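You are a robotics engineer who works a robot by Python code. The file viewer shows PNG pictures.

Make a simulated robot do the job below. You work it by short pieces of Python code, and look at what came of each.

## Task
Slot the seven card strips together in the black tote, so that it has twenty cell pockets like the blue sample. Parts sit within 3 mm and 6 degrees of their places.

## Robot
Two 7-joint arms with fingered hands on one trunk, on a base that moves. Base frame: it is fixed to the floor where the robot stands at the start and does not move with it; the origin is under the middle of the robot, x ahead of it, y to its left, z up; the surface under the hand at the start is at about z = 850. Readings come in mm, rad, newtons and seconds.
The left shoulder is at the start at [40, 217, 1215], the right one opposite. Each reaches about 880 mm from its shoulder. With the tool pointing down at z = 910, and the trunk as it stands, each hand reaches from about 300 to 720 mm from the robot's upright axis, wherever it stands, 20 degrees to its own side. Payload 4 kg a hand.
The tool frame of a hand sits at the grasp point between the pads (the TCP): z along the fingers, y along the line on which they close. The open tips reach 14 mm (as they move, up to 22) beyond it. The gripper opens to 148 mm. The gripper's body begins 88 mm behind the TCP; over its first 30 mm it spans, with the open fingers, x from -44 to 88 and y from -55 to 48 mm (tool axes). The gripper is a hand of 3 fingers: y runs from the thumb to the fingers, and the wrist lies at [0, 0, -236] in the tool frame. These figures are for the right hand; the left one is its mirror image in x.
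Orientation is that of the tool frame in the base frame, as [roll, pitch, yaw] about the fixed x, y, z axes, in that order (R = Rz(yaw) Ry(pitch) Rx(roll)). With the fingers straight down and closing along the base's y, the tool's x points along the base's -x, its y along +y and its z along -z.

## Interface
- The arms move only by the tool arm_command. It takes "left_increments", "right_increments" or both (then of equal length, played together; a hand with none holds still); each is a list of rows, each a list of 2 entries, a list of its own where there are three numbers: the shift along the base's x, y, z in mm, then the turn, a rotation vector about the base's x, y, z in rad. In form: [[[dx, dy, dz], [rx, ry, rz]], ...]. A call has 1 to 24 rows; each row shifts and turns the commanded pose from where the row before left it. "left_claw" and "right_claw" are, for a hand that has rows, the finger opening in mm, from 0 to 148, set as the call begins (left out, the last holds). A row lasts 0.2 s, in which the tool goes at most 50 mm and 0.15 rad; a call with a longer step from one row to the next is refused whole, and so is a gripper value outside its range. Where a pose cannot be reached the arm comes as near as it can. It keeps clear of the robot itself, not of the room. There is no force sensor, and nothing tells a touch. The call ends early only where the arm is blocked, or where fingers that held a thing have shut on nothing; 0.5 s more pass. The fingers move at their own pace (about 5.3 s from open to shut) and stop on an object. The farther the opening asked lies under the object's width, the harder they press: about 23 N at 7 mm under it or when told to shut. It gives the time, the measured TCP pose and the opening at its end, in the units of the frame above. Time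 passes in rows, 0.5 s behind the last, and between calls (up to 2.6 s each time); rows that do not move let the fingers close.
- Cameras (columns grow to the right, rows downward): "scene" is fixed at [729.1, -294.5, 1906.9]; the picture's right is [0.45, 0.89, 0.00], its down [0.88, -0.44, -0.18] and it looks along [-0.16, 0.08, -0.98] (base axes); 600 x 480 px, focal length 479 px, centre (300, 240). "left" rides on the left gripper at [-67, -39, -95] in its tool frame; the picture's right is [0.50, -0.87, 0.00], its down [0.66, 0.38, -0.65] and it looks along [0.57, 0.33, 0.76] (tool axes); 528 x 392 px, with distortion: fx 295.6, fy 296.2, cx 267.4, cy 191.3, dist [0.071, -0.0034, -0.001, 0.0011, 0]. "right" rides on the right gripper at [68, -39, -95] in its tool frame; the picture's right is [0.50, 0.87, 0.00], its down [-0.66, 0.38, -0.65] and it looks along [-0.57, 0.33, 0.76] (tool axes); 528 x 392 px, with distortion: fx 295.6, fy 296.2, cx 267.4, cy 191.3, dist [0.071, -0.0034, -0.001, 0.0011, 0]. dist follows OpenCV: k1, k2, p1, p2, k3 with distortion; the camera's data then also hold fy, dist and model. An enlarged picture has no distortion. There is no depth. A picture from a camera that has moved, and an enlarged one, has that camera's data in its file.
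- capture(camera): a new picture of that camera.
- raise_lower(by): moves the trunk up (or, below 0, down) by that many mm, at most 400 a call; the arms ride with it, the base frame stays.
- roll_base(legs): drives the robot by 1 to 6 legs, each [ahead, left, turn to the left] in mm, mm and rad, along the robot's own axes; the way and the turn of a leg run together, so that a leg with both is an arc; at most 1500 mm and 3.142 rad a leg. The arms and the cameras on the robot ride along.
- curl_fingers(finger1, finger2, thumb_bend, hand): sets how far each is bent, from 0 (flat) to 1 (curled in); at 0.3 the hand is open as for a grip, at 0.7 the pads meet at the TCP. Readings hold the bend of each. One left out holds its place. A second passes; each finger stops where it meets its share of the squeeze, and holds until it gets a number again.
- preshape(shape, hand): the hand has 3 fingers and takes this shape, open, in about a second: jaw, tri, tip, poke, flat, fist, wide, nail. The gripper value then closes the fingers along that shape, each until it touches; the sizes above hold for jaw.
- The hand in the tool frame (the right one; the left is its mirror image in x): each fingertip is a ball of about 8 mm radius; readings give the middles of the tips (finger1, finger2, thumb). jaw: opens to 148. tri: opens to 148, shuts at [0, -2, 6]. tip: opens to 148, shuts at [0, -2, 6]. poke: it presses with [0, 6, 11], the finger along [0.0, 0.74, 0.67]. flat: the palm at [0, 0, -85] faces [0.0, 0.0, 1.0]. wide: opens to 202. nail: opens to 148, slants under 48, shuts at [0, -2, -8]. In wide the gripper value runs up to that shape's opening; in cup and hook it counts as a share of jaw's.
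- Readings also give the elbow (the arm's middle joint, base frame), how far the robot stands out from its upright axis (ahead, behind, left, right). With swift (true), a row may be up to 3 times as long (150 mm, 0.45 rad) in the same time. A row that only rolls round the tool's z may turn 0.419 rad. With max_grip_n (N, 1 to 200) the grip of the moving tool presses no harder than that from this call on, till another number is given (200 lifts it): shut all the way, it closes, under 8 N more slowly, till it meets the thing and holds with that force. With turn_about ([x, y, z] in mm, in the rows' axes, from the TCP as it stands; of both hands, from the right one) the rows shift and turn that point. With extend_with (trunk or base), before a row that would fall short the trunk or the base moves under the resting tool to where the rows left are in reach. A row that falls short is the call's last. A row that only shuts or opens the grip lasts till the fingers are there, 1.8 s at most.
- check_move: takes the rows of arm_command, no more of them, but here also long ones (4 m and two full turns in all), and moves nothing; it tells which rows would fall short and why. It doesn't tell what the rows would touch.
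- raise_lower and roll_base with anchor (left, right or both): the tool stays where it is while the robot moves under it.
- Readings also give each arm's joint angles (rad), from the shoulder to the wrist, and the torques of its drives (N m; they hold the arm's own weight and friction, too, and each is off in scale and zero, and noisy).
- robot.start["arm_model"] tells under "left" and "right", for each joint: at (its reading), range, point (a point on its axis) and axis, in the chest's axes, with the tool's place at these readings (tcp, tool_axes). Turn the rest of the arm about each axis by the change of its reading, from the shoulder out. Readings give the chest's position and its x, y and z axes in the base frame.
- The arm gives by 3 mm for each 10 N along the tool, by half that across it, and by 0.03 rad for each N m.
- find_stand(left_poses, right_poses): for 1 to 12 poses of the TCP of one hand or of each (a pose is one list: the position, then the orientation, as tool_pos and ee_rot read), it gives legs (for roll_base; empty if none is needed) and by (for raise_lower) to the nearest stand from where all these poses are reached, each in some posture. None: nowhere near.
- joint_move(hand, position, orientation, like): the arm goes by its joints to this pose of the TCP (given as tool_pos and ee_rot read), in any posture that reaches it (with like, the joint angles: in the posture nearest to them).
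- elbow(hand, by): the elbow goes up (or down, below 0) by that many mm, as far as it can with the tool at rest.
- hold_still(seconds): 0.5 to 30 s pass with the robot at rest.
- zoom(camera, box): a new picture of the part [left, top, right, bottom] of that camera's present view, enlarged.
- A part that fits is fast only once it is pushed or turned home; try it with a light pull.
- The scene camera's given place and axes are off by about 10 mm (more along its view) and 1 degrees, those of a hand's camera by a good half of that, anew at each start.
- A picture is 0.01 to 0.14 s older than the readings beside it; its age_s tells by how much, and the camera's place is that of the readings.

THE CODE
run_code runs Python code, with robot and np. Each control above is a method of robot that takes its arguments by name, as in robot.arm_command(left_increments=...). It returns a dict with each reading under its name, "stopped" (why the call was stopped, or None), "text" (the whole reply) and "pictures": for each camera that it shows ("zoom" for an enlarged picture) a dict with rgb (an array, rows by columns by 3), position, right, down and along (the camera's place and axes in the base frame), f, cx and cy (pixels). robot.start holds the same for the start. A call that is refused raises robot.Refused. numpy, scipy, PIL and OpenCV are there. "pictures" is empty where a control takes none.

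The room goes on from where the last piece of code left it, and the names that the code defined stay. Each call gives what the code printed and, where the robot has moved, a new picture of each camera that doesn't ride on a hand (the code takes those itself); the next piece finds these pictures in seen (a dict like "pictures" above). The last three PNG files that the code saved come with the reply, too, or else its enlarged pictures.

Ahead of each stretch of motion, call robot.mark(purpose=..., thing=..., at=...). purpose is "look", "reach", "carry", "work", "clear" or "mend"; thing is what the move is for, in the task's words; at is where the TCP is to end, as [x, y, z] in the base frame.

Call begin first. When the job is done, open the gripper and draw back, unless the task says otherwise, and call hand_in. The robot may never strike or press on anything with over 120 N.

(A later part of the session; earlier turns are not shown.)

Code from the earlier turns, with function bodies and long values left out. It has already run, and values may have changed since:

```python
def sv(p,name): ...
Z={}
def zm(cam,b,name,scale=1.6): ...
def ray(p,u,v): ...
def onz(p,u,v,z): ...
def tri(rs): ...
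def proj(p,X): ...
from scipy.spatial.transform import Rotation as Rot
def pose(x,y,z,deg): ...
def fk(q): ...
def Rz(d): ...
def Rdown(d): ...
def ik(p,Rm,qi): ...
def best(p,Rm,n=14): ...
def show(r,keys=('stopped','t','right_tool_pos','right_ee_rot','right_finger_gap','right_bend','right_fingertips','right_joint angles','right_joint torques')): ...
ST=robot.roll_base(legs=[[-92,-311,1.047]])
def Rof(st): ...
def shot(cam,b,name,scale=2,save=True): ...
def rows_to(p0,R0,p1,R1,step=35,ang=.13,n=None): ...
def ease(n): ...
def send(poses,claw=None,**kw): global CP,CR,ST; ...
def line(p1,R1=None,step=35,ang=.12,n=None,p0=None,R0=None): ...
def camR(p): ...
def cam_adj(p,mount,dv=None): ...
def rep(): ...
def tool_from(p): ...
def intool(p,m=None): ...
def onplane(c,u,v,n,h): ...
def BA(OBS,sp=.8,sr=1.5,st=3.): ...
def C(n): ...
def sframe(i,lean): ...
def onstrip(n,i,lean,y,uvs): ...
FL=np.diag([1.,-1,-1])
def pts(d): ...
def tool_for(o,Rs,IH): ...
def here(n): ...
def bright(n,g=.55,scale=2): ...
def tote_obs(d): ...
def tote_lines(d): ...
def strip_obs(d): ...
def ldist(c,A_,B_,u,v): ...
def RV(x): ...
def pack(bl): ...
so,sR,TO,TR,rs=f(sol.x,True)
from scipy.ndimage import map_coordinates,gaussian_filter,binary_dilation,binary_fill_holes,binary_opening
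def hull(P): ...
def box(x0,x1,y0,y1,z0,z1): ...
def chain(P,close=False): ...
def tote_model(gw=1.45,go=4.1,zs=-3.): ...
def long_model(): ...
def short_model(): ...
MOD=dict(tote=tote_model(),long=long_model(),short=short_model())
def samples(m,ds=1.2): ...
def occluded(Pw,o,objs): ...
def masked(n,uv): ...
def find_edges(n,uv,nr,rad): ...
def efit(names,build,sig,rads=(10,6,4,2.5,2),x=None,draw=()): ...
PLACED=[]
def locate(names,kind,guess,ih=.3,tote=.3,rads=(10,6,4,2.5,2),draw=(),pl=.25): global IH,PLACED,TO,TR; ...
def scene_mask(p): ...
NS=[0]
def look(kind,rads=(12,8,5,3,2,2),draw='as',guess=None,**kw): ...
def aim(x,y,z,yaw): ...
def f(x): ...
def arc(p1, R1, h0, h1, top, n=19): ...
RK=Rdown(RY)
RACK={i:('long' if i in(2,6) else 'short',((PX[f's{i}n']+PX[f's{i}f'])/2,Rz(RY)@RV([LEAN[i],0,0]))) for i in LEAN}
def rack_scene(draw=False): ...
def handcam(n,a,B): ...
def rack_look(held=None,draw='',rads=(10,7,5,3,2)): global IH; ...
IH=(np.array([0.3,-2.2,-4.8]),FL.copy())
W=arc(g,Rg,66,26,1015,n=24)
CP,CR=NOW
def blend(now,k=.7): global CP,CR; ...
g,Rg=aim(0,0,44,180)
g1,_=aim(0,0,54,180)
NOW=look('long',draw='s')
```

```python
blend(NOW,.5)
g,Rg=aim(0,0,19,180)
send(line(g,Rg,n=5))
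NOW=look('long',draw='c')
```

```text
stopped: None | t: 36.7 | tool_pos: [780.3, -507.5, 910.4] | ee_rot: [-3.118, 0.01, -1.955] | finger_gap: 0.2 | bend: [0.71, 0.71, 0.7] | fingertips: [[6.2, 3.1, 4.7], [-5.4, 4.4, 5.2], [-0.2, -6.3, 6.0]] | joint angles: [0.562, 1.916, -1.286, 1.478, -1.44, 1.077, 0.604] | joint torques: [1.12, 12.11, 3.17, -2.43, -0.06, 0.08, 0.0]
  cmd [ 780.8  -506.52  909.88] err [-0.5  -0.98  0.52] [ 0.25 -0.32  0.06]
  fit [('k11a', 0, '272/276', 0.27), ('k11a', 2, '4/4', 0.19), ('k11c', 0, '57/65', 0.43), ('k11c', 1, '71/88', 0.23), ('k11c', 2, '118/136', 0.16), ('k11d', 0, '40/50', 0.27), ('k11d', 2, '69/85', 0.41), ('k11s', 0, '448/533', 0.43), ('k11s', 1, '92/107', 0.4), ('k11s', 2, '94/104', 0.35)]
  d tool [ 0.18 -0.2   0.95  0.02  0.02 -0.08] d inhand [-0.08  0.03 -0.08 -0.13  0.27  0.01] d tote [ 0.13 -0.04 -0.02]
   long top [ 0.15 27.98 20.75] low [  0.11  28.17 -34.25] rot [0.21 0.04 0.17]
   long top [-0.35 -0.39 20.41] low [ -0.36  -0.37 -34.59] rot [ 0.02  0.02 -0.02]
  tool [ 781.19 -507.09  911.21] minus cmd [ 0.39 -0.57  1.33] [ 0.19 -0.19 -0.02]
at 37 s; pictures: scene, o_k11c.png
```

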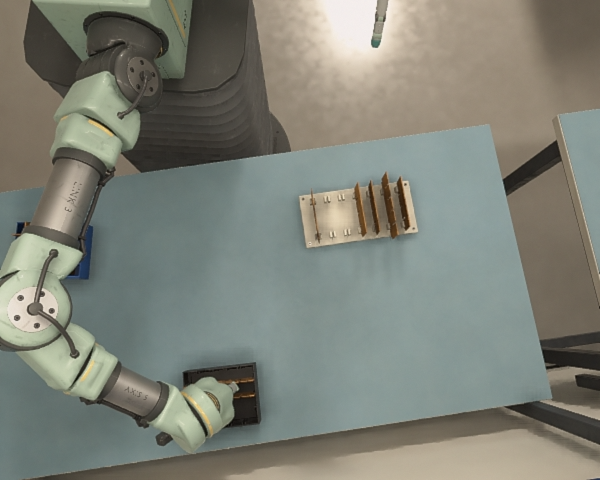

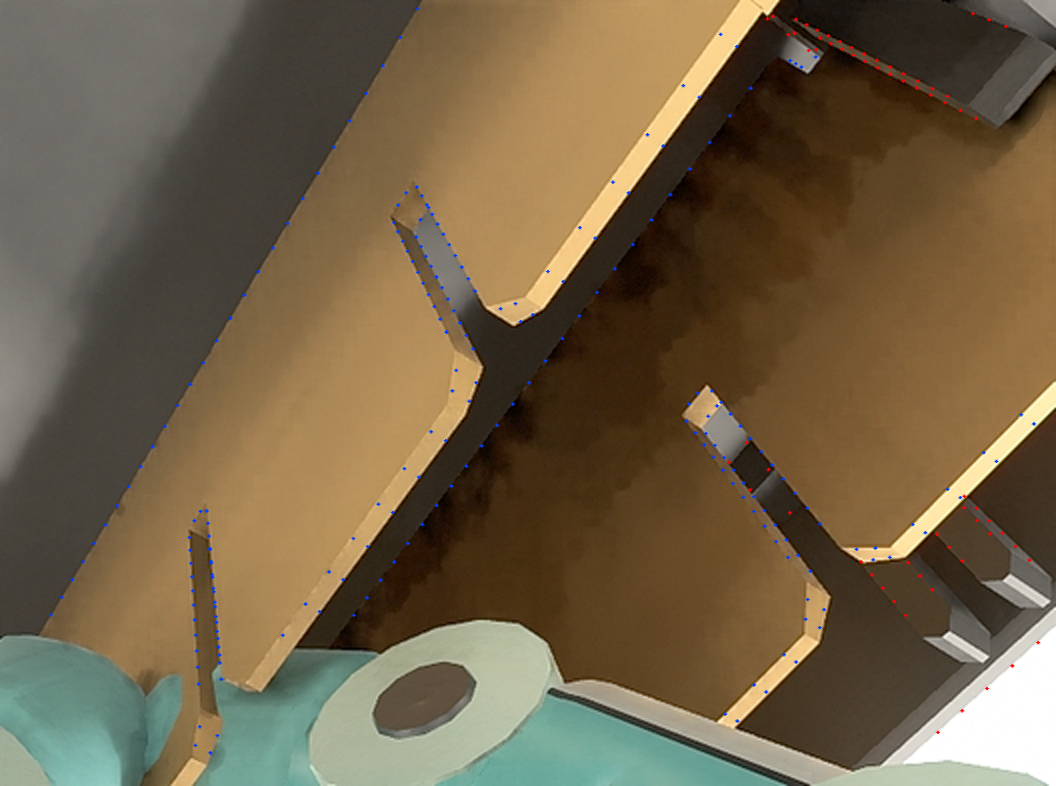

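```python
rack_scene()
PLACED.append(('long',(np.array([-.3,-.3,20.3]),np.eye(3))))
robot.mark(purpose='clear',thing='second long card strip',at=(CP+[0,0,30]).round(1).tolist())
send([(CP,CR)],claw=12.5)
G=RACK[6][1][0]+3.9*RK[:,1]+[0,0,-3.5]
robot.mark(purpose='reach',thing='third long card strip',at=G.round(1).tolist())
send(arc(G+[0,0,26],RK,24,0,990,n=20))
NOW=rack_look(draw='c');shot('scene',[172,355,272,435],'s8');
```

```text
fit [('k12r', 0, '90/113', 0.21), ('k12r', 1, '280/292', 0.26), ('k12r', 2, '250/276', 0.24), ('k12r', 3, '356/399', 0.42), ('k12r', 4, '242/292', 0.27)]
   strip 1 shift [-0.15 -0.09 -0.01]
   strip 4 shift [-0.1   0.03 -0.02]
   strip 5 shift [-0.06 -0.   -0.08]
   strip 6 shift [-0.08  0.13 -0.05]
   strip 7 shift [-0.04  0.14 -0.07]
stopped: None | t: 37.8 | tool_pos: [780.4, -507.5, 909.7] | ee_rot: [-3.121, 0.008, -1.955] | finger_gap: 11.8 | bend: [0.67, 0.67, 0.67] | fingertips: [[11.0, 6.4, 5.6], [-11.6, 7.7, 6.2], [-0.3, -14.0, 6.2]] | joint angles: [0.562, 1.915, -1.288, 1.478, -1.44, 1.075, 0.604] | joint torques: [1.5, 13.35, 3.5, -2.43, -0.05, 0.23, -0.02]
  cmd [ 780.8  -506.52  909.88] err [-0.4  -0.98 -0.18] [ 0.21 -0.12  0.06]
stopped: None | t: 42.6 | tool_pos: [594.4, -15.1, 943.1] | ee_rot: [3.135, 0.004, -0.337] | finger_gap: 12.2 | bend: [0.67, 0.67, 0.67] | fingertips: [[11.0, 6.4, 5.6], [-11.6, 7.7, 6.2], [-0.3, -14.0, 6.2]] | joint angles: [1.223, 0.846, -1.136, 1.676, -2.553, 2.19, -0.215] | joint torques: [12.28, 1.59, 4.79, 0.93, -0.06, 0.13, 0.0]
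  cmd [592.87 -15.33 944.56] err [ 1.53  0.23 -1.46] [-0.28  0.34 -0.03]
  fit [('k13a', 3, '15/19', 0.13), ('k13a', 4, '94/127', 0.21), ('k13c', 0, '2/43', 0.98), ('k13c', 1, '26/88', 0.12), ('k13c', 2, '58/185', 0.41), ('k13c', 3, '70/142', 0.24), ('k13c', 4, '2/2', 0.16), ('k13d', 3, '15/22', 0.25)]
  tool [592.84 -16.24 944.14] minus cmd [-0.03 -0.91 -0.42] [-0.17  0.31 -0.08]
at 43 s; pictures: scene, o_k13c.png, s8.png
```

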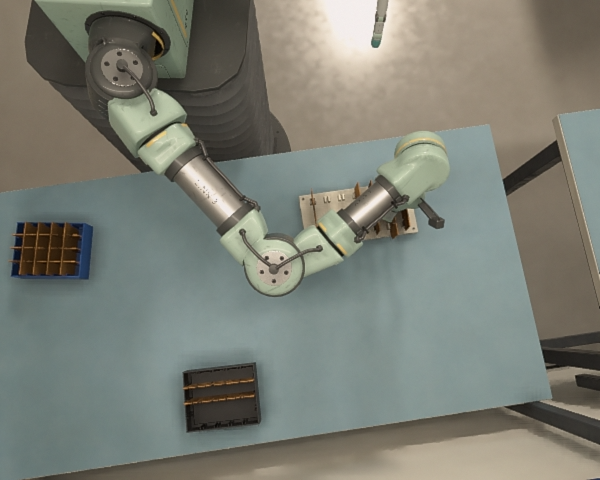

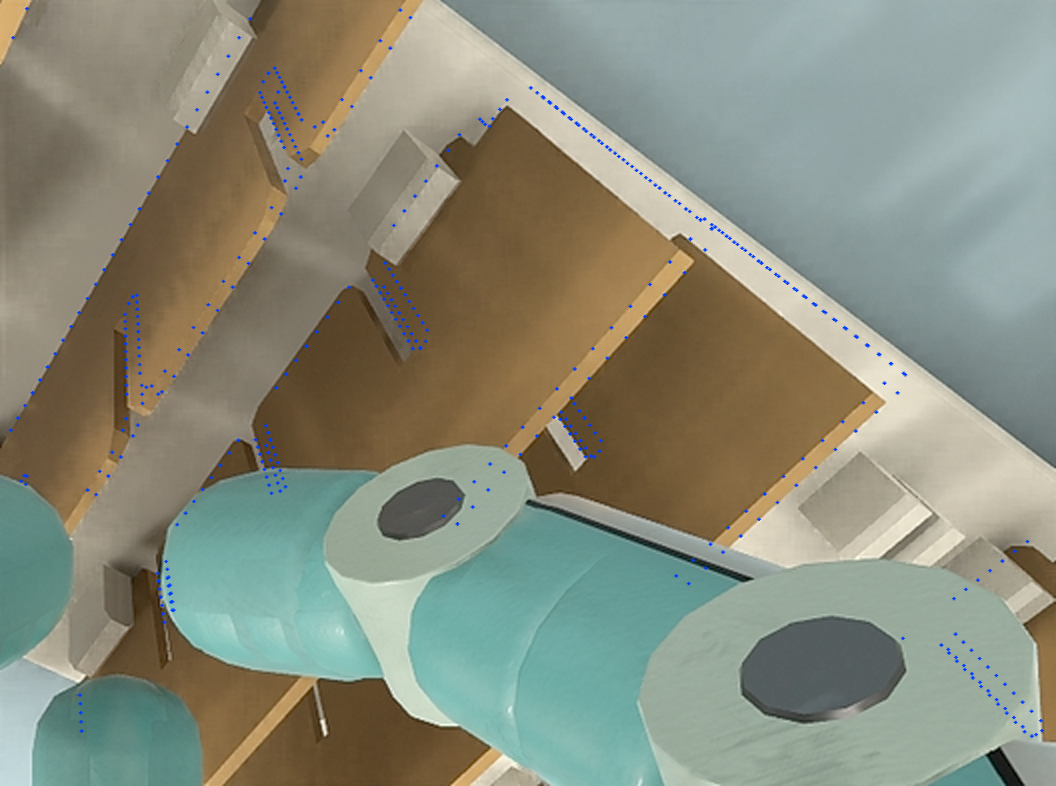

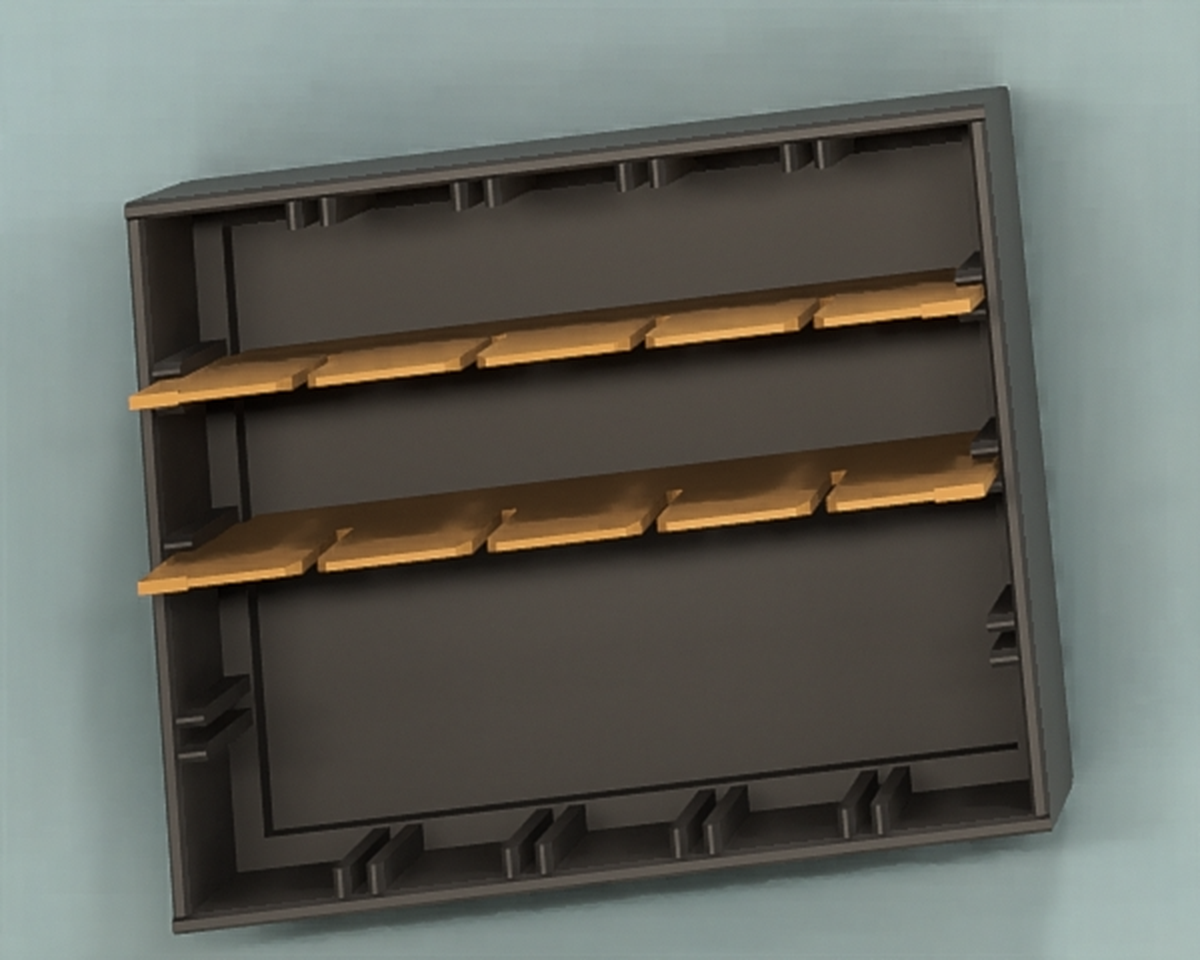

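```python
def coarse(names,a0,B0,objs,span=6,zspan=3):
    gs=[np.array([x,y,z],float) for x in np.arange(-span,span+.1,.75) for y in np.arange(-span,span+.1,.75) for z in np.arange(-zspan,zspan+.1,1.)];gs=np.array(gs);sc=np.zeros(len(gs))
    for n in names:
        c=handcam(n,a0,B0);im=255*(Z[n]['rgb']/255.)**.6
        gx=gaussian_filter(im,(1.8,1.8,0),order=(0,1,0));gy=gaussian_filter(im,(1.8,1.8,0),order=(1,0,0))
        for m,(t,Rm) in objs:
            Pw=MOD[m]['P']@Rm.T+t;uv=proj(c,Pw);tg=proj(c,Pw+.1*MOD[m]['T']@Rm.T)-uv;tg/=np.linalg.norm(tg,axis=1)[:,None]+1e-12
            k=~masked(n,uv)&~occluded(Pw,c['position'],objs)
            if not k.any(): continue
            q=proj(c,Pw[k][None]-gs[:,None]);q=np.clip(q,0,[im.shape[1]-1,im.shape[0]-1]).astype(int)
            g=np.linalg.norm(-gx[q[...,1],q[...,0]]*tg[k,1][None,:,None]+gy[q[...,1],q[...,0]]*tg[k,0][None,:,None],axis=2);sc+=np.minimum(g,8).sum(1)
    return a0+gs[sc.argmax()]
def rack_look(held=None,draw='',rads=(7,5,3,2)):
    global IH
    NS[0]+=1;t=f'k{NS[0]}';names=[t+k for k in 'acd']
    for n,b in zip(names,([0,0,270,200],[250,0,528,206],[160,170,360,319])): shot('right',b,n,save=False)
    a1,B0=tool_from(Z[t+'a']);a0=coarse(names,(a1+np.array(ST['right_tool_pos'])+CP)/3,B0,list(RACK.values())) if RACK else CP
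    def build(x):
        a=a0+x[:3];B=RV(x[3:6])@B0;objs=list(RACK.values())
        if held: objs.append((held,(a+B@(IH[0]+x[6:9]),B@RV(x[9:12])@IH[1])))
        return {n:handcam(n,a,B) for n in names},objs
    x,_=efit(names,build,np.r_[[2]*3,[.04]*3,[1.5]*6],rads,draw=[t+k for k in draw])
    now=a0+x[:3],RV(x[3:6])@B0
    if held: IH=(IH[0]+x[6:9],RV(x[9:12])@IH[1]);print('  in hand',IH[0],np.degrees(Rot.from_matrix(IH[1]@FL).as_rotvec()))
    print('  cam says',a1,'tool',now[0],'minus cmd',now[0]-CP,np.degrees(Rot.from_matrix(now[1]@CR.T).as_rotvec()));return now
NOW=rack_look(draw='c');print(ST['right_elbow'],ST['chest position'],ST['robot x, y, heading'])
```

```text
fit [('k14a', 2, '1/5', 0.71), ('k14a', 3, '11/15', 0.06), ('k14a', 4, '106/130', 0.24), ('k14c', 0, '3/45', 0.21), ('k14c', 1, '79/86', 0.17), ('k14c', 2, '133/174', 0.31), ('k14c', 3, '120/136', 0.21), ('k14c', 4, '2/2', 0.06), ('k14d', 2, '0/5', 1.42), ('k14d', 3, '21/25', 0.27)]
  cam says [594.78 -16.65 944.37] tool [595.38 -17.12 944.16] minus cmd [ 2.52 -1.79 -0.4 ] [-0.18  0.18 -0.05]
[623.0, -291.5, 1136.7] [70.8, -296.4, 1214.5] [66.5, -302.3, 1.03]
at 43 s; pictures: o_k14c.png
```

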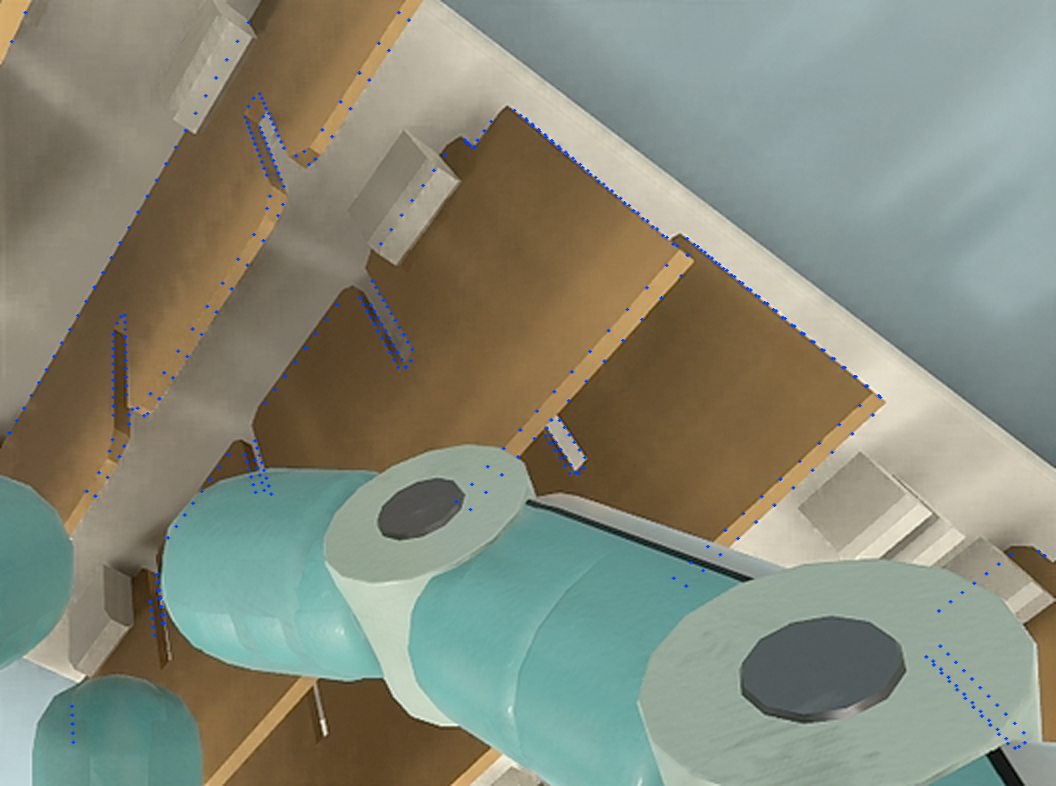

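```python
blend(NOW,.8)
m_=G+[0,0,19]
send([(m_,RK)]+line(G,RK,n=3,p0=m_,R0=RK),claw=16)
NOW=rack_look(draw='c');print('strip in tool',NOW[1].T@(RACK[6][1][0]-NOW[0]))
```

```text
stopped: None | t: 44.2 | tool_pos: [591.4, -14.9, 917.4] | ee_rot: [-3.14, 0.004, -0.329] | finger_gap: 15.7 | bend: [0.66, 0.66, 0.66] | fingertips: [[14.2, 8.3, 6.7], [-13.9, 7.9, 6.0], [0.7, -16.4, 5.4]] | joint angles: [1.161, 0.84, -1.127, 1.677, -2.564, 2.129, -0.187] | joint torques: [12.6, 2.05, 4.58, 0.61, 0.04, 0.19, 0.03]
  cmd [592.87 -15.33 918.56] err [-1.47  0.43 -1.16] [0.16 0.19 0.43]
  fit [('k15a', 3, '8/9', 0.13), ('k15a', 4, '94/110', 0.34), ('k15c', 0, '0/5', 1.65), ('k15c', 1, '43/58', 0.2), ('k15c', 2, '92/119', 0.32), ('k15c', 3, '110/130', 0.38), ('k15c', 4, '2/2', 0.07), ('k15d', 3, '71/74', 0.32)]
  cam says [591.97 -16.48 917.17] tool [592.12 -16.61 917.58] minus cmd [-0.74 -1.28 -0.98] [0.31 0.05 0.37]
strip in tool [ 0.3  -5.38 -4.45]
at 44 s; pictures: scene, o_k15c.png
```

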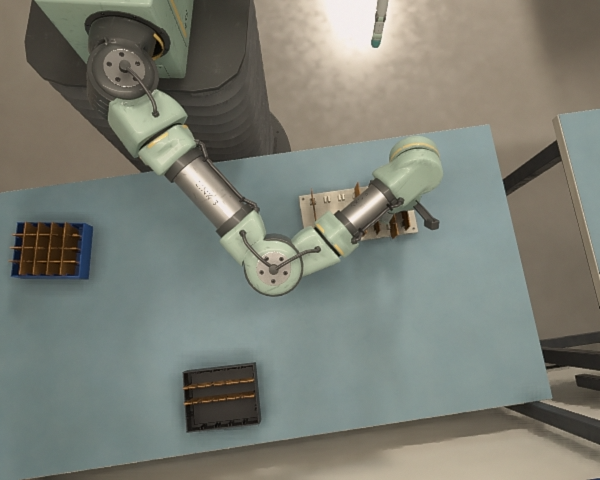

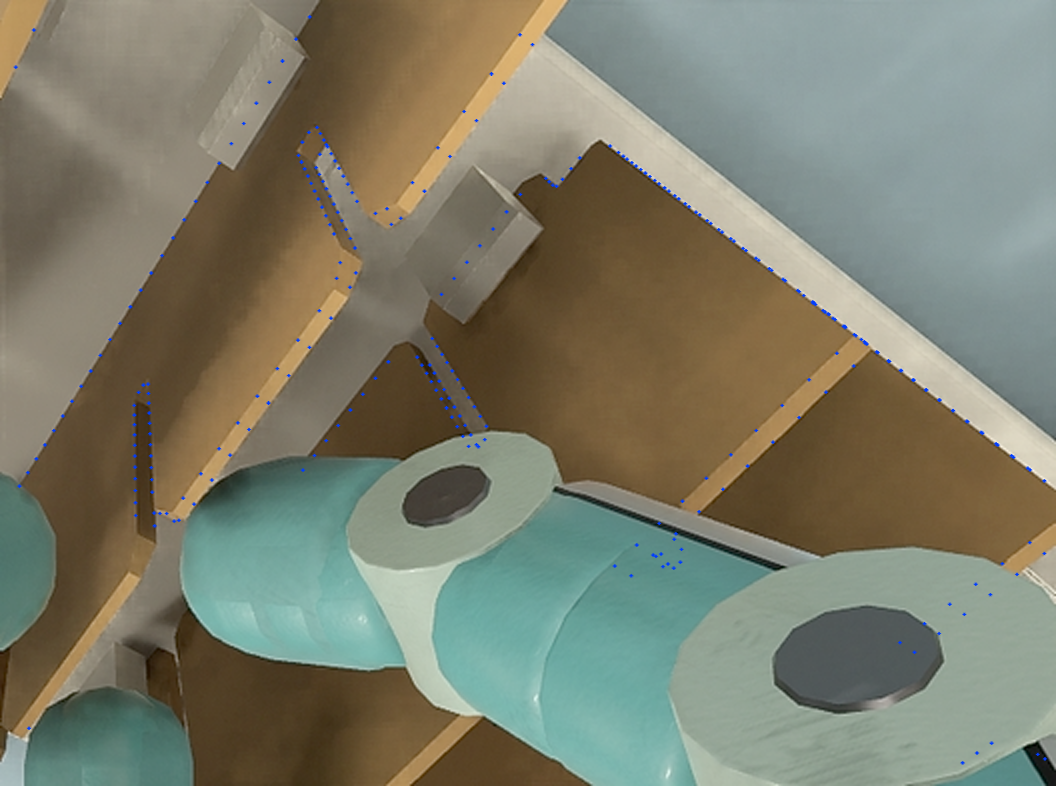

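```python
g=CP-1.2*RK[:,1]+[0,0,.7]
send([(g,CR)]*4,claw=0)
RACK.pop(6);IH=(np.array([0.3,-1.9,-4.8]),FL.copy())
NOW=rack_look('long',draw='cd',rads=(14,10,7,5,3,2))
```

```text
stopped: None | t: 45.6 | tool_pos: [590.8, -13.2, 918.6] | ee_rot: [3.141, 0.006, -0.331] | finger_gap: 0.1 | bend: [0.71, 0.7, 0.7] | fingertips: [[5.1, 5.3, 4.2], [-6.6, 4.3, 4.9], [-0.7, -6.4, 5.6]] | joint angles: [1.166, 0.836, -1.129, 1.67, -2.562, 2.131, -0.188] | joint torques: [12.62, 2.8, 4.36, 0.51, 0.03, 0.29, 0.03]
  cmd [593.26 -14.19 919.26] err [-2.46  0.99 -0.66] [0.08 0.34 0.32]
  fit [('k16a', 3, '92/109', 0.22), ('k16a', 4, '10/10', 0.02), ('k16c', 0, '1/5', 1.13), ('k16c', 1, '41/43', 0.08), ('k16c', 2, '100/119', 0.19), ('k16c', 3, '3/5', 0.1), ('k16c', 4, '116/144', 0.14), ('k16d', 4, '79/85', 0.18)]
  in hand [ 0.53 -0.68 -4.54] [ 0.64 -0.19  0.3 ]
  cam says [591.49 -13.38 918.45] tool [592.24 -14.9  918.63] minus cmd [-1.03 -0.71 -0.63] [0.23 0.16 0.3 ]
at 46 s; pictures: scene, o_k16c.png, o_k16d.png
```

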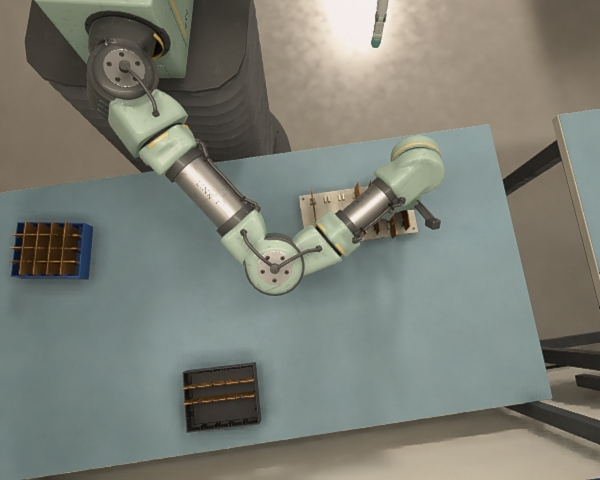

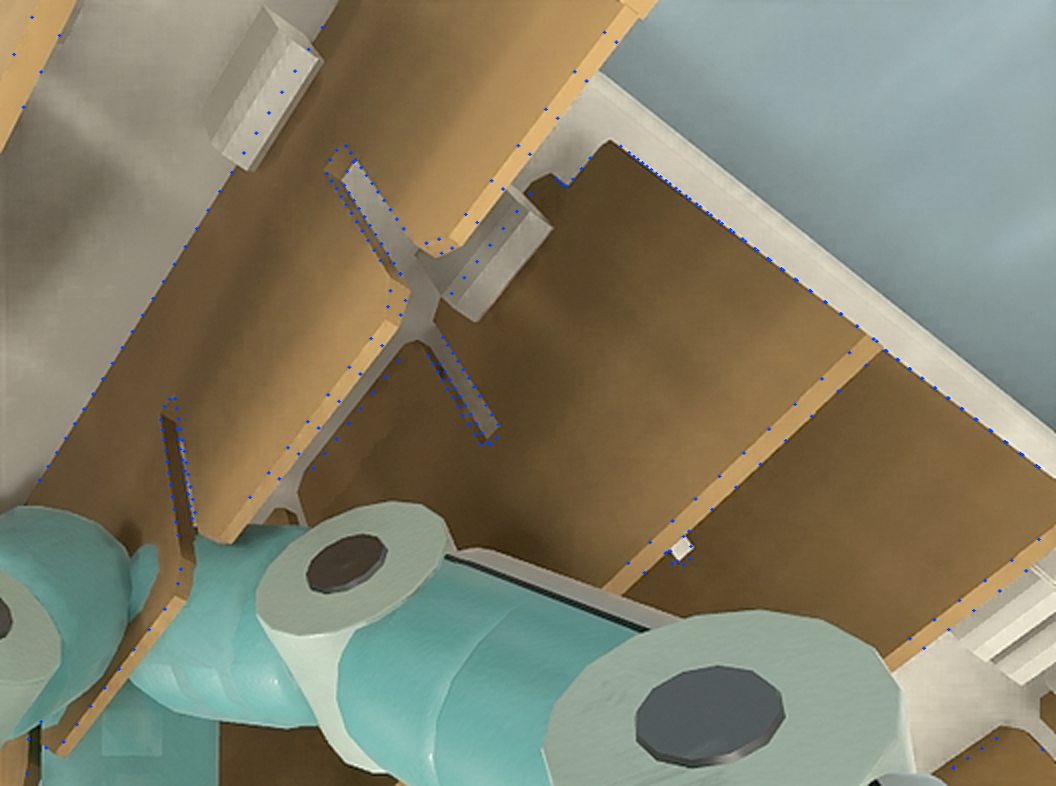

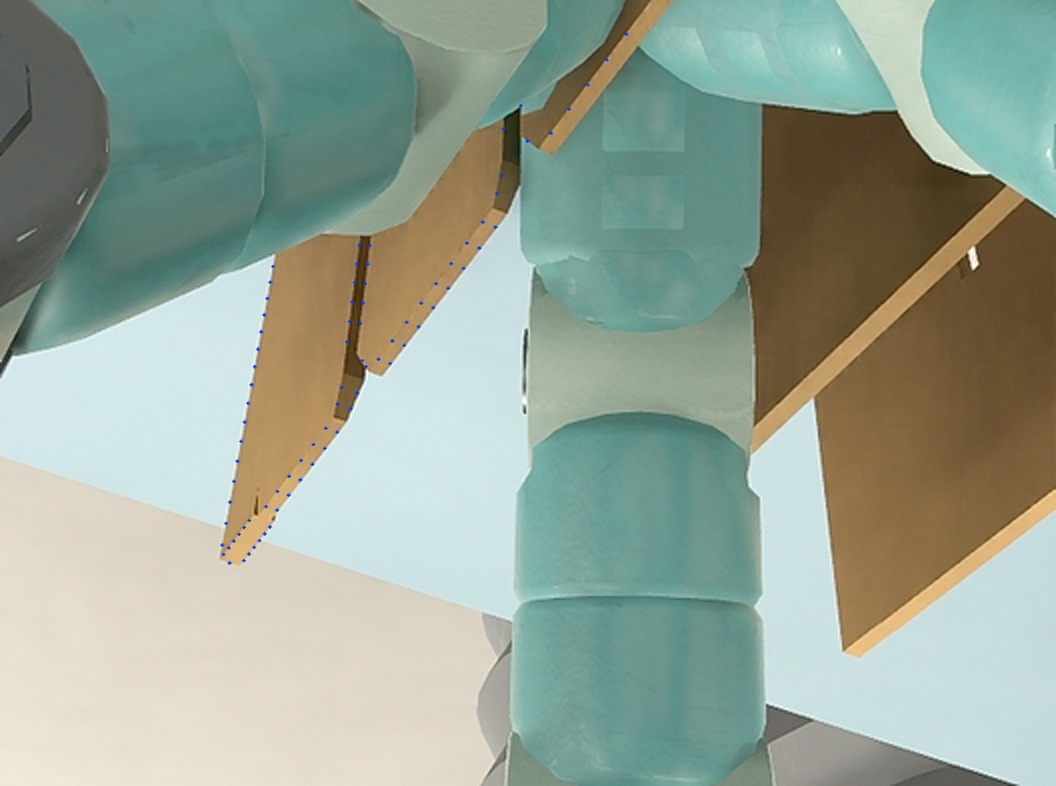

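```python
def look(kind,rads=(8,5,3,2,2),draw='as',**kw):
    NS[0]+=1;t=f'k{NS[0]}'
    shot('right',[30,0,270,178],t+'a',save=False);shot('right',[250,0,470,163],t+'c',save=False);shot('right',[160,170,320,289],t+'d',save=False);scene_mask(shot('scene',[172,355,272,435],t+'s',save=False))
    a1,B1=tool_from(Z[t+'a'])
    a=coarse([t+'a',t+'c'],(a1+np.array(ST['right_tool_pos'])+CP)/3,B1,[('tote',(TO,TR))]+[(m,(TO+TR@p_,TR@R_)) for m,(p_,R_) in PLACED],span=4.5)
    now=locate([t+k for k in 'acds'],kind,(a,B1),rads=rads,draw=[t+k for k in draw],**kw)
    print('  tool',now[0],'minus cmd',now[0]-CP,np.degrees(Rot.from_matrix(now[1]@CR.T).as_rotvec()));return now
robot.mark(purpose='carry',thing='third long card strip',at=aim(0,-28,20,180)[0].round(1).tolist())
CP=CP-[1.4,-1,0]
g,Rg=aim(0,-28,62,180)
send(arc(g,Rg,72,34,1020,n=24))
NOW=look('long',draw='sc',rads=(10,7,5,3,2,2))
```

```text
stopped: None | t: 51.0 | tool_pos: [806.3, -515.8, 953.5] | ee_rot: [3.132, -0.004, -1.931] | finger_gap: 0.1 | bend: [0.71, 0.71, 0.7] | fingertips: [[5.2, 3.3, 4.5], [-6.0, 4.1, 5.7], [-0.7, -7.2, 5.9]] | joint angles: [1.101, 1.852, -1.405, 1.307, -1.836, 1.59, 0.36] | joint torques: [0.94, 6.71, 4.1, -1.82, -0.03, 0.09, 0.02]
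  cmd [ 808.11 -516.51  953.91] err [-1.81  0.71 -0.41] [-0.01 -0.09  0.19]
  fit [('k17a', 0, '89/104', 0.45), ('k17a', 3, '5/5', 0.21), ('k17c', 0, '92/111', 0.39), ('k17c', 1, '98/112', 0.3), ('k17c', 2, '78/96', 0.27), ('k17c', 3, '114/138', 0.15), ('k17d', 0, '1/1', 0.27), ('k17d', 2, '16/18', 0.11), ('k17d', 3, '83/91', 0.43), ('k17s', 0, '534/608', 0.35), ('k17s', 1, '304/336', 0.36), ('k17s', 2, '184/217', 0.16), ('k17s', 3, '103/125', 0.25)]
  d tool [ 0.41 -0.17  0.05 -0.   -0.08 -0.1 ] d inhand [ 0.07 -1.13 -0.07 -1.23 -0.1   0.08] d tote [ 0.24 -0.04  0.05]
   long top [ 0.21 28.27 20.7 ] low [  0.25  28.33 -34.3 ] rot [ 0.07 -0.04  0.04]
   long top [-0.35 -0.85 20.37] low [ -0.31   0.41 -34.62] rot [ 1.31 -0.04  0.02]
   long top [ -1.09 -27.81  61.78] low [ -1.04 -26.93   6.78] rot [ 0.92 -0.05  0.08]
  tool [ 806.78 -517.02  953.61] minus cmd [-1.34 -0.51 -0.29] [-0.15 -0.27  0.21]
at 51 s; pictures: scene, o_k17s.png, o_k17c.png
```

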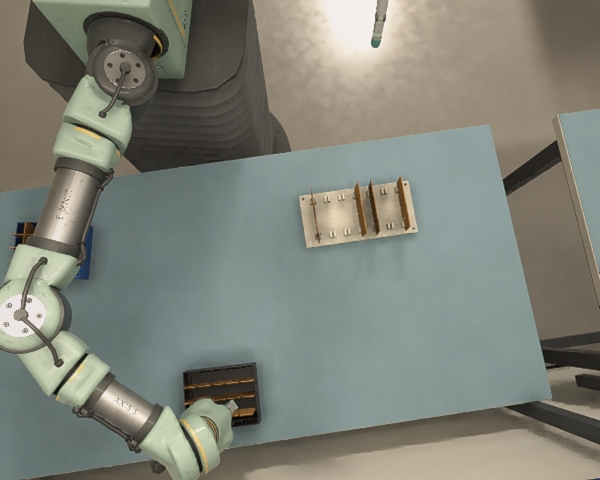

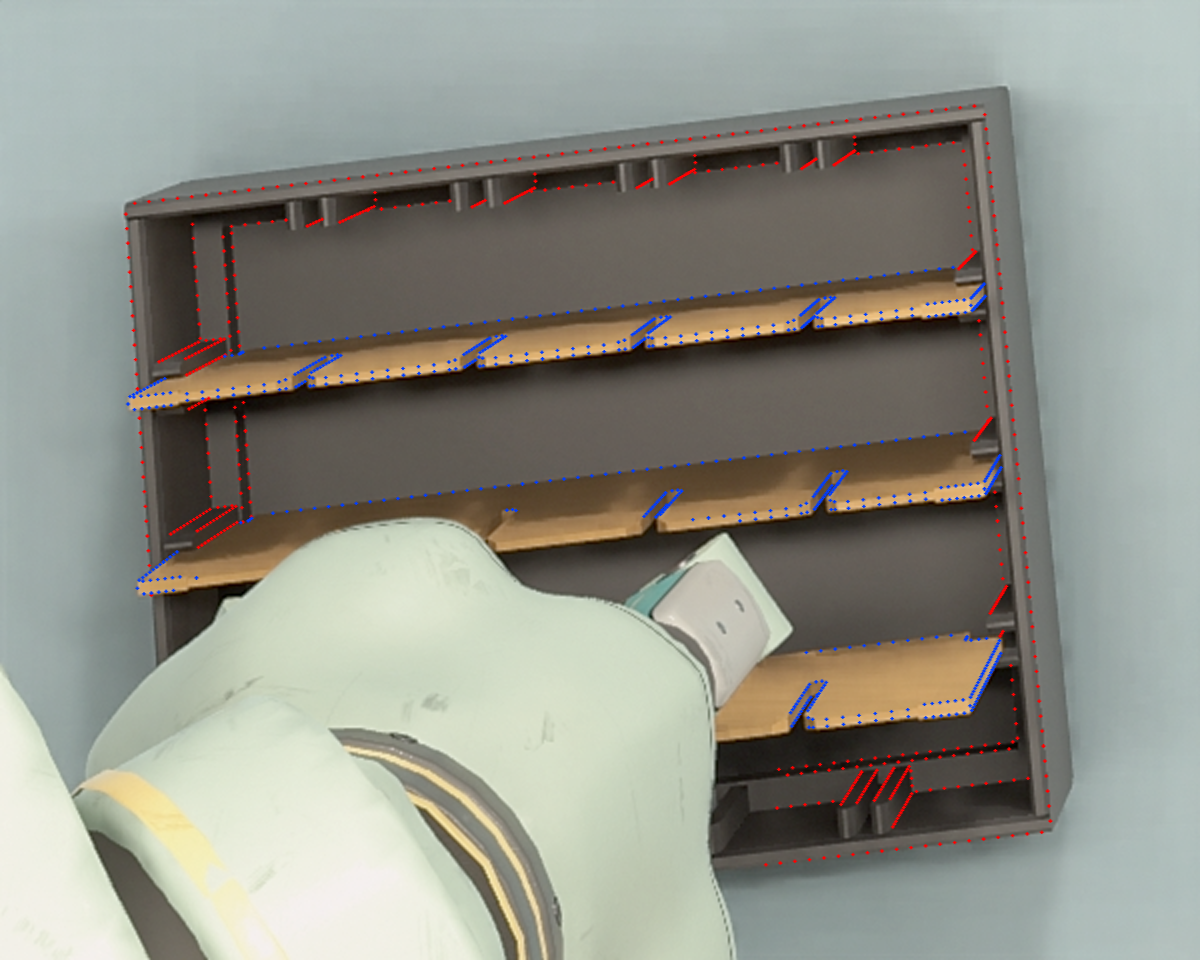

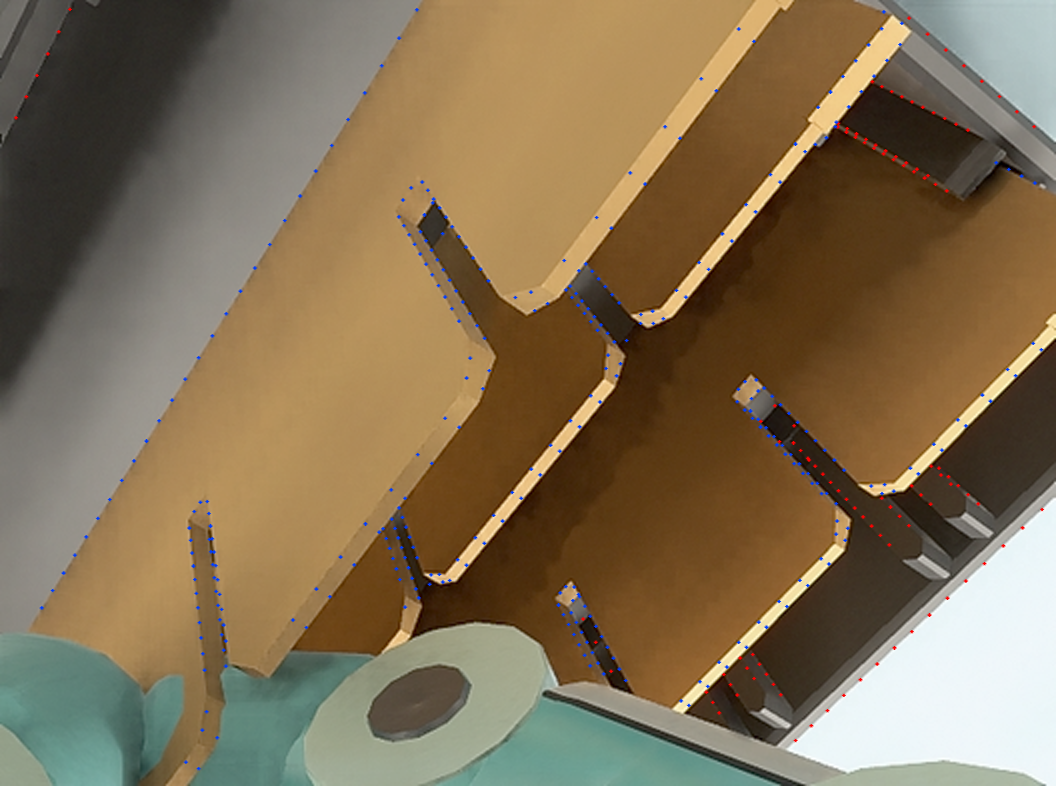

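```python
blend(NOW,.7)
g,Rg=aim(0,-28,55.5,180)
send(line(g,Rg,n=2))
NOW=look('long',draw='')
```

```text
stopped: None | t: 52.1 | tool_pos: [807.4, -515.8, 947.4] | ee_rot: [-3.133, -0.009, -1.93] | finger_gap: 0.1 | bend: [0.71, 0.71, 0.7] | fingertips: [[5.2, 3.3, 4.5], [-6.0, 4.1, 5.7], [-0.7, -7.2, 5.9]] | joint angles: [1.105, 1.852, -1.426, 1.326, -1.838, 1.552, 0.394] | joint torques: [0.94, 6.64, 4.16, -1.84, 0.04, 0.12, -0.07]
  cmd [ 807.41 -516.11  947.31] err [-0.01  0.31  0.09] [-0.12  0.15  0.11]
  fit [('k18a', 0, '66/100', 0.3), ('k18a', 3, '5/5', 0.13), ('k18c', 0, '86/101', 0.27), ('k18c', 1, '80/91', 0.35), ('k18c', 2, '99/119', 0.28), ('k18c', 3, '119/138', 0.16), ('k18d', 0, '3/4', 0.1), ('k18d', 2, '11/17', 0.09), ('k18d', 3, '79/89', 0.48), ('k18s', 0, '513/594', 0.36), ('k18s', 1, '308/336', 0.35), ('k18s', 2, '151/164', 0.16), ('k18s', 3, '107/124', 0.22)]
  d tool [-0.4   0.26 -0.53 -0.07 -0.   -0.02] d inhand [ 0.03 -0.17 -0.   -0.04 -0.   -0.01] d tote [-0.   -0.01 -0.02]
   long top [ 0.19 28.28 20.69] low [  0.28  28.33 -34.31] rot [ 0.06 -0.09  0.06]
   long top [-0.36 -0.91 20.38] low [ -0.31   0.44 -34.61] rot [ 1.4  -0.05  0.02]
   long top [  0.03 -28.09  55.58] low [ -0.12 -28.07   0.58] rot [0.02 0.15 0.06]
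  tool [ 807.35 -516.07  947.38] minus cmd [-0.06  0.05  0.07] [-0.15  0.04  0.03]
at 52 s; pictures: scene, 146_zoom.png, 147_zoom.png, 148_zoom.png
```

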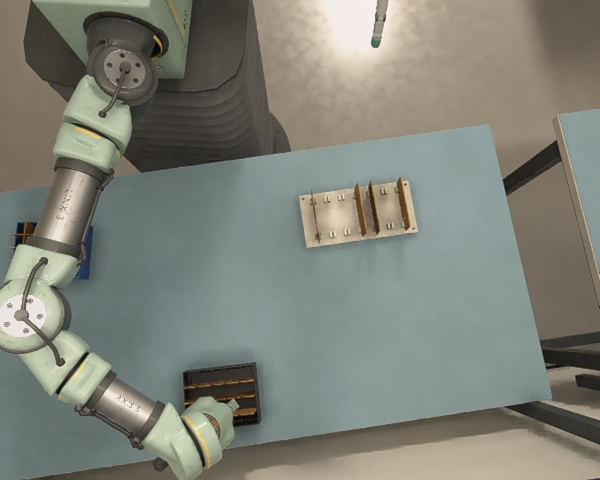

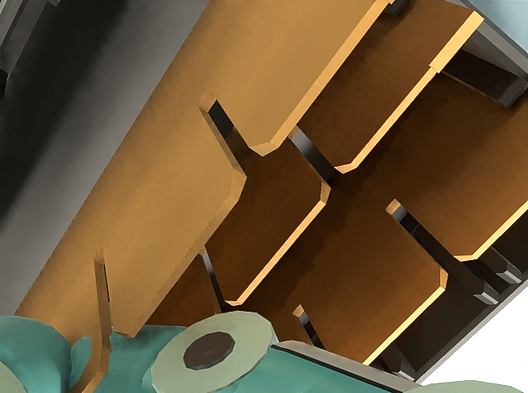

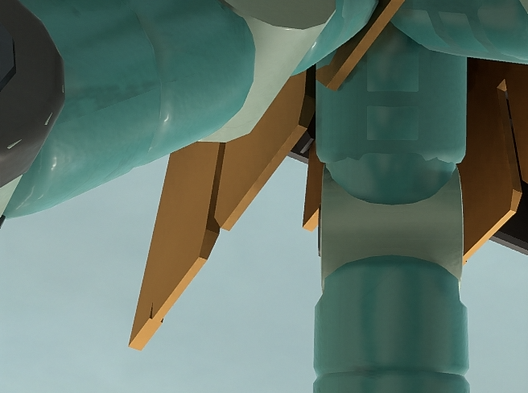

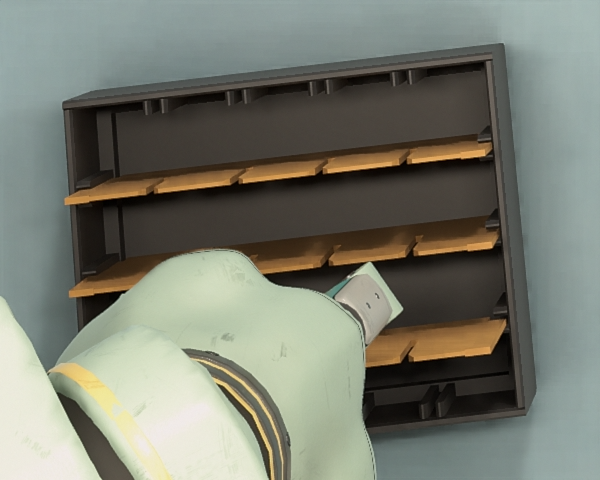

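```python
ih0=(IH[0].copy(),IH[1].copy())
g,Rg=aim(0,-28,44,180)
send(line(g,Rg,n=3))
NOW=look('long',draw='')
def slip(ih0): return np.linalg.norm(IH[0]-ih0[0]),np.degrees(np.linalg.norm(Rot.from_matrix(IH[1]@ih0[1].T).as_rotvec()))
print(slip(ih0))
assert slip(ih0)[0]<.8 and slip(ih0)[1]<1 and NOW[0][2]-CP[2]<1.8
blend(NOW,.5)
g,Rg=aim(0,-28,19.3,180)
send(line(g,Rg,n=5))
NOW=look('long',draw='s')
```

```text
stopped: None | t: 53.1 | tool_pos: [807.6, -516.1, 934.3] | ee_rot: [-3.133, -0.009, -1.93] | finger_gap: 0.1 | bend: [0.71, 0.71, 0.7] | fingertips: [[5.2, 3.3, 4.5], [-6.0, 4.1, 5.7], [-0.4, -8.6, 6.1]] | joint angles: [1.154, 1.843, -1.484, 1.323, -1.843, 1.534, 0.403] | joint torques: [1.48, 5.56, 4.1, -1.75, 0.0, -0.01, 0.02]
  cmd [ 807.26 -516.06  935.8 ] err [ 0.34 -0.04 -1.5 ] [-0.1   0.19  0.14]
  fit [('k19a', 0, '62/94', 0.41), ('k19a', 3, '5/5', 0.11), ('k19c', 0, '58/72', 0.29), ('k19c', 1, '63/67', 0.28), ('k19c', 2, '93/114', 0.29), ('k19c', 3, '120/139', 0.16), ('k19d', 0, '12/15', 0.05), ('k19d', 2, '11/12', 0.25), ('k19d', 3, '81/90', 0.46), ('k19s', 0, '501/561', 0.36), ('k19s', 1, '303/336', 0.35), ('k19s', 2, '112/138', 0.17), ('k19s', 3, '103/118', 0.25)]
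  d tool [-0.2   0.02  0.07 -0.05 -0.04  0.02] d inhand [ 0.04 -0.25  0.01 -0.11 -0.17  0.11] d tote [-0.01  0.   -0.  ]
   long top [ 0.2  28.26 20.71] low [  0.27  28.32 -34.29] rot [ 0.06 -0.07  0.06]
   long top [-0.36 -0.9  20.41] low [ -0.3    0.43 -34.57] rot [ 1.38 -0.06  0.04]
   long top [  0.37 -28.4   44.52] low [  0.41 -28.33 -10.48] rot [ 0.08 -0.04  0.02]
  tool [ 807.54 -515.75  936.32] minus cmd [0.27 0.31 0.52] [-0.14  0.01  0.13]
(np.float64(0.24918119258217802), np.float64(0.23500926119867885))
stopped: None | t: 54.4 | tool_pos: [806.6, -515.6, 913.2] | ee_rot: [-3.131, -0.009, -1.93] | finger_gap: 0.1 | bend: [0.71, 0.71, 0.7] | fingertips: [[5.2, 3.3, 4.5], [-6.0, 4.1, 5.7], [-0.4, -8.6, 6.1]] | joint angles: [1.159, 1.824, -1.562, 1.314, -1.792, 1.443, 0.435] | joint torques: [0.82, 5.81, 3.4, -1.18, 0.07, 0.09, 0.0]
  cmd [ 807.03 -515.98  911.1 ] err [-0.43  0.38  2.1 ] [0.06 0.12 0.03]
  fit [('k20a', 0, '37/69', 0.2), ('k20a', 3, '5/5', 0.11), ('k20c', 0, '41/57', 0.29), ('k20c', 1, '32/33', 0.12), ('k20c', 2, '74/89', 0.23), ('k20c', 3, '110/140', 0.21), ('k20d', 0, '52/62', 0.11), ('k20d', 2, '8/9', 0.11), ('k20d', 3, '62/83', 0.33), ('k20s', 0, '487/542', 0.38), ('k20s', 1, '298/336', 0.34), ('k20s', 2, '90/116', 0.21), ('k20s', 3, '83/95', 0.3)]
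  d tool [-0.07 -0.26 -0.1  -0.1  -0.04 -0.11] d inhand [ 0.06 -0.05  0.07  0.2  -0.05  0.02] d tote [-0.01  0.01 -0.  ]
   long top [ 0.2  28.25 20.67] low [  0.29  28.3  -34.33] rot [ 0.05 -0.09  0.06]
   long top [-0.35 -0.96 20.4 ] low [ -0.31   0.33 -34.58] rot [ 1.34 -0.04  0.09]
   long top [ -0.04 -28.05  20.34] low [ -0.02 -28.18 -34.66] rot [-0.14 -0.03 -0.01]
  tool [ 807.01 -515.94  912.21] minus cmd [-0.02  0.03  1.11] [-0.    0.07 -0.  ]
at 54 s; pictures: scene, o_k20s.png
```

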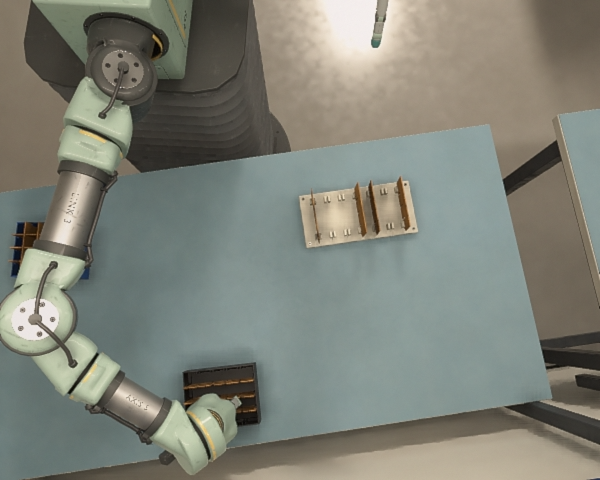

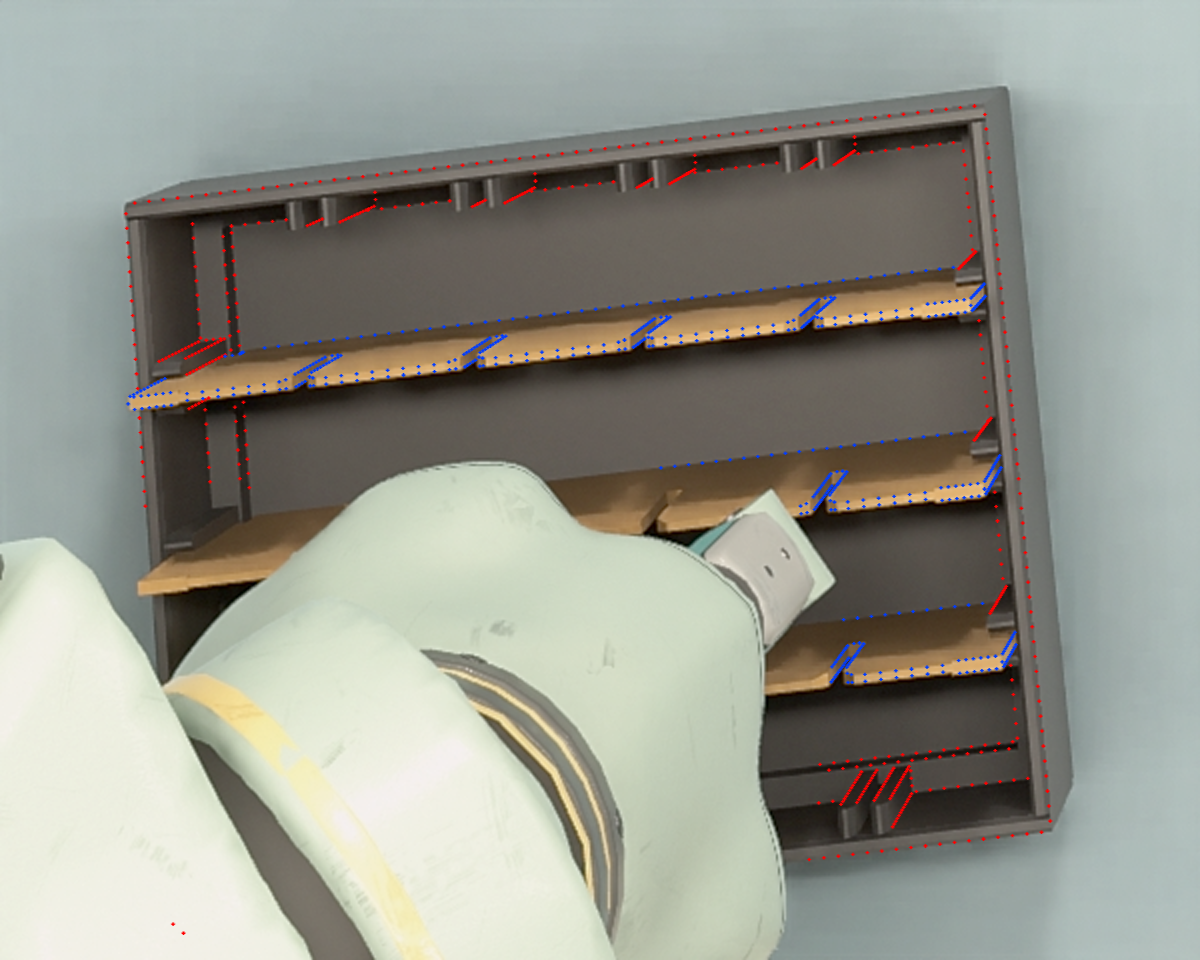

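```python
RACK=rack_scene()
PLACED.append(('long',(np.array([0,-28.05,20.35]),np.eye(3))))
robot.mark(purpose='clear',thing='third long card strip',at=(CP+[0,0,30]).round(1).tolist())
send([(CP,CR)],claw=12.5)
def grasp_pt(k,y=1.8): return RACK[k][1][0]+14*RK[:,0]+y*RK[:,1]+[0,0,-1]
G=grasp_pt(1)
robot.mark(purpose='reach',thing='first short card strip',at=G.round(1).tolist())
W=arc(G+[0,0,25],RK,24,0,985,n=17)
def rowsof(W):
    rows=[];p,Rm=CP,CR
    for a,B in W: rows.append([(a-p).tolist(),Rot.from_matrix(B@Rm.T).as_rotvec().tolist()]);p,Rm=a,B
    return rows
t_=robot.check_move(right_increments=rowsof(W+[(G,RK)]))['text'];print(t_);assert 'every row' in t_
send(W)
NOW=rack_look(draw='c');shot('scene',[172,355,272,435],'s9');
```

```text
fit [('k21r', 0, '88/113', 0.19), ('k21r', 1, '276/292', 0.26), ('k21r', 2, '242/276', 0.23), ('k21r', 3, '254/292', 0.22)]
   strip 1 shift [-0.14 -0.08 -0.01]
   strip 4 shift [-0.1   0.02 -0.02]
   strip 5 shift [-0.04 -0.04 -0.09]
   strip 7 shift [ 0.08  0.16 -0.04]
stopped: None | t: 55.4 | tool_pos: [806.1, -515.8, 911.2] | ee_rot: [-3.133, -0.009, -1.93] | finger_gap: 12.3 | bend: [0.67, 0.68, 0.66] | fingertips: [[10.9, 6.7, 6.0], [-11.1, 6.6, 5.5], [0.6, -15.3, 5.6]] | joint angles: [1.159, 1.822, -1.564, 1.314, -1.789, 1.44, 0.435] | joint torques: [1.29, 6.55, 3.89, -1.28, -0.08, 0.2, 0.04]
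  cmd [ 807.03 -515.98  911.1 ] err [-0.93  0.18  0.1 ] [0.1  0.23 0.03]
every row is in reach
right fingertips at the last pose, as now bent (base frame): [[561.0, -182.0, 915.0], [540.0, -175.0, 916.0], [557.0, -158.0, 915.0]]
stopped: None | t: 59.4 | tool_pos: [552.2, -171.4, 945.7] | ee_rot: [3.136, -0.001, -0.333] | finger_gap: 11.9 | bend: [0.67, 0.67, 0.67] | fingertips: [[12.3, 6.6, 6.7], [-12.1, 6.9, 6.3], [-0.2, -14.0, 6.0]] | joint angles: [1.141, 1.26, -1.169, 2.239, -2.347, 2.016, 0.073] | joint torques: [7.38, 2.98, 4.01, 0.21, -0.07, 0.07, 0.05]
  cmd [ 552.77 -171.9   946.06] err [-0.57  0.5  -0.36] [-0.32  0.05  0.2 ]
  fit [('k22a', 0, '25/34', 0.45), ('k22a', 1, '100/120', 0.14), ('k22c', 0, '126/151', 0.12), ('k22d', 0, '19/19', 0.18)]
  cam says [ 553.51 -171.69  945.33] tool [ 554.29 -172.02  946.3 ] minus cmd [ 1.52 -0.12  0.24] [-0.2   0.04  0.11]
at 59 s; pictures: scene, o_k22c.png, s9.png
```

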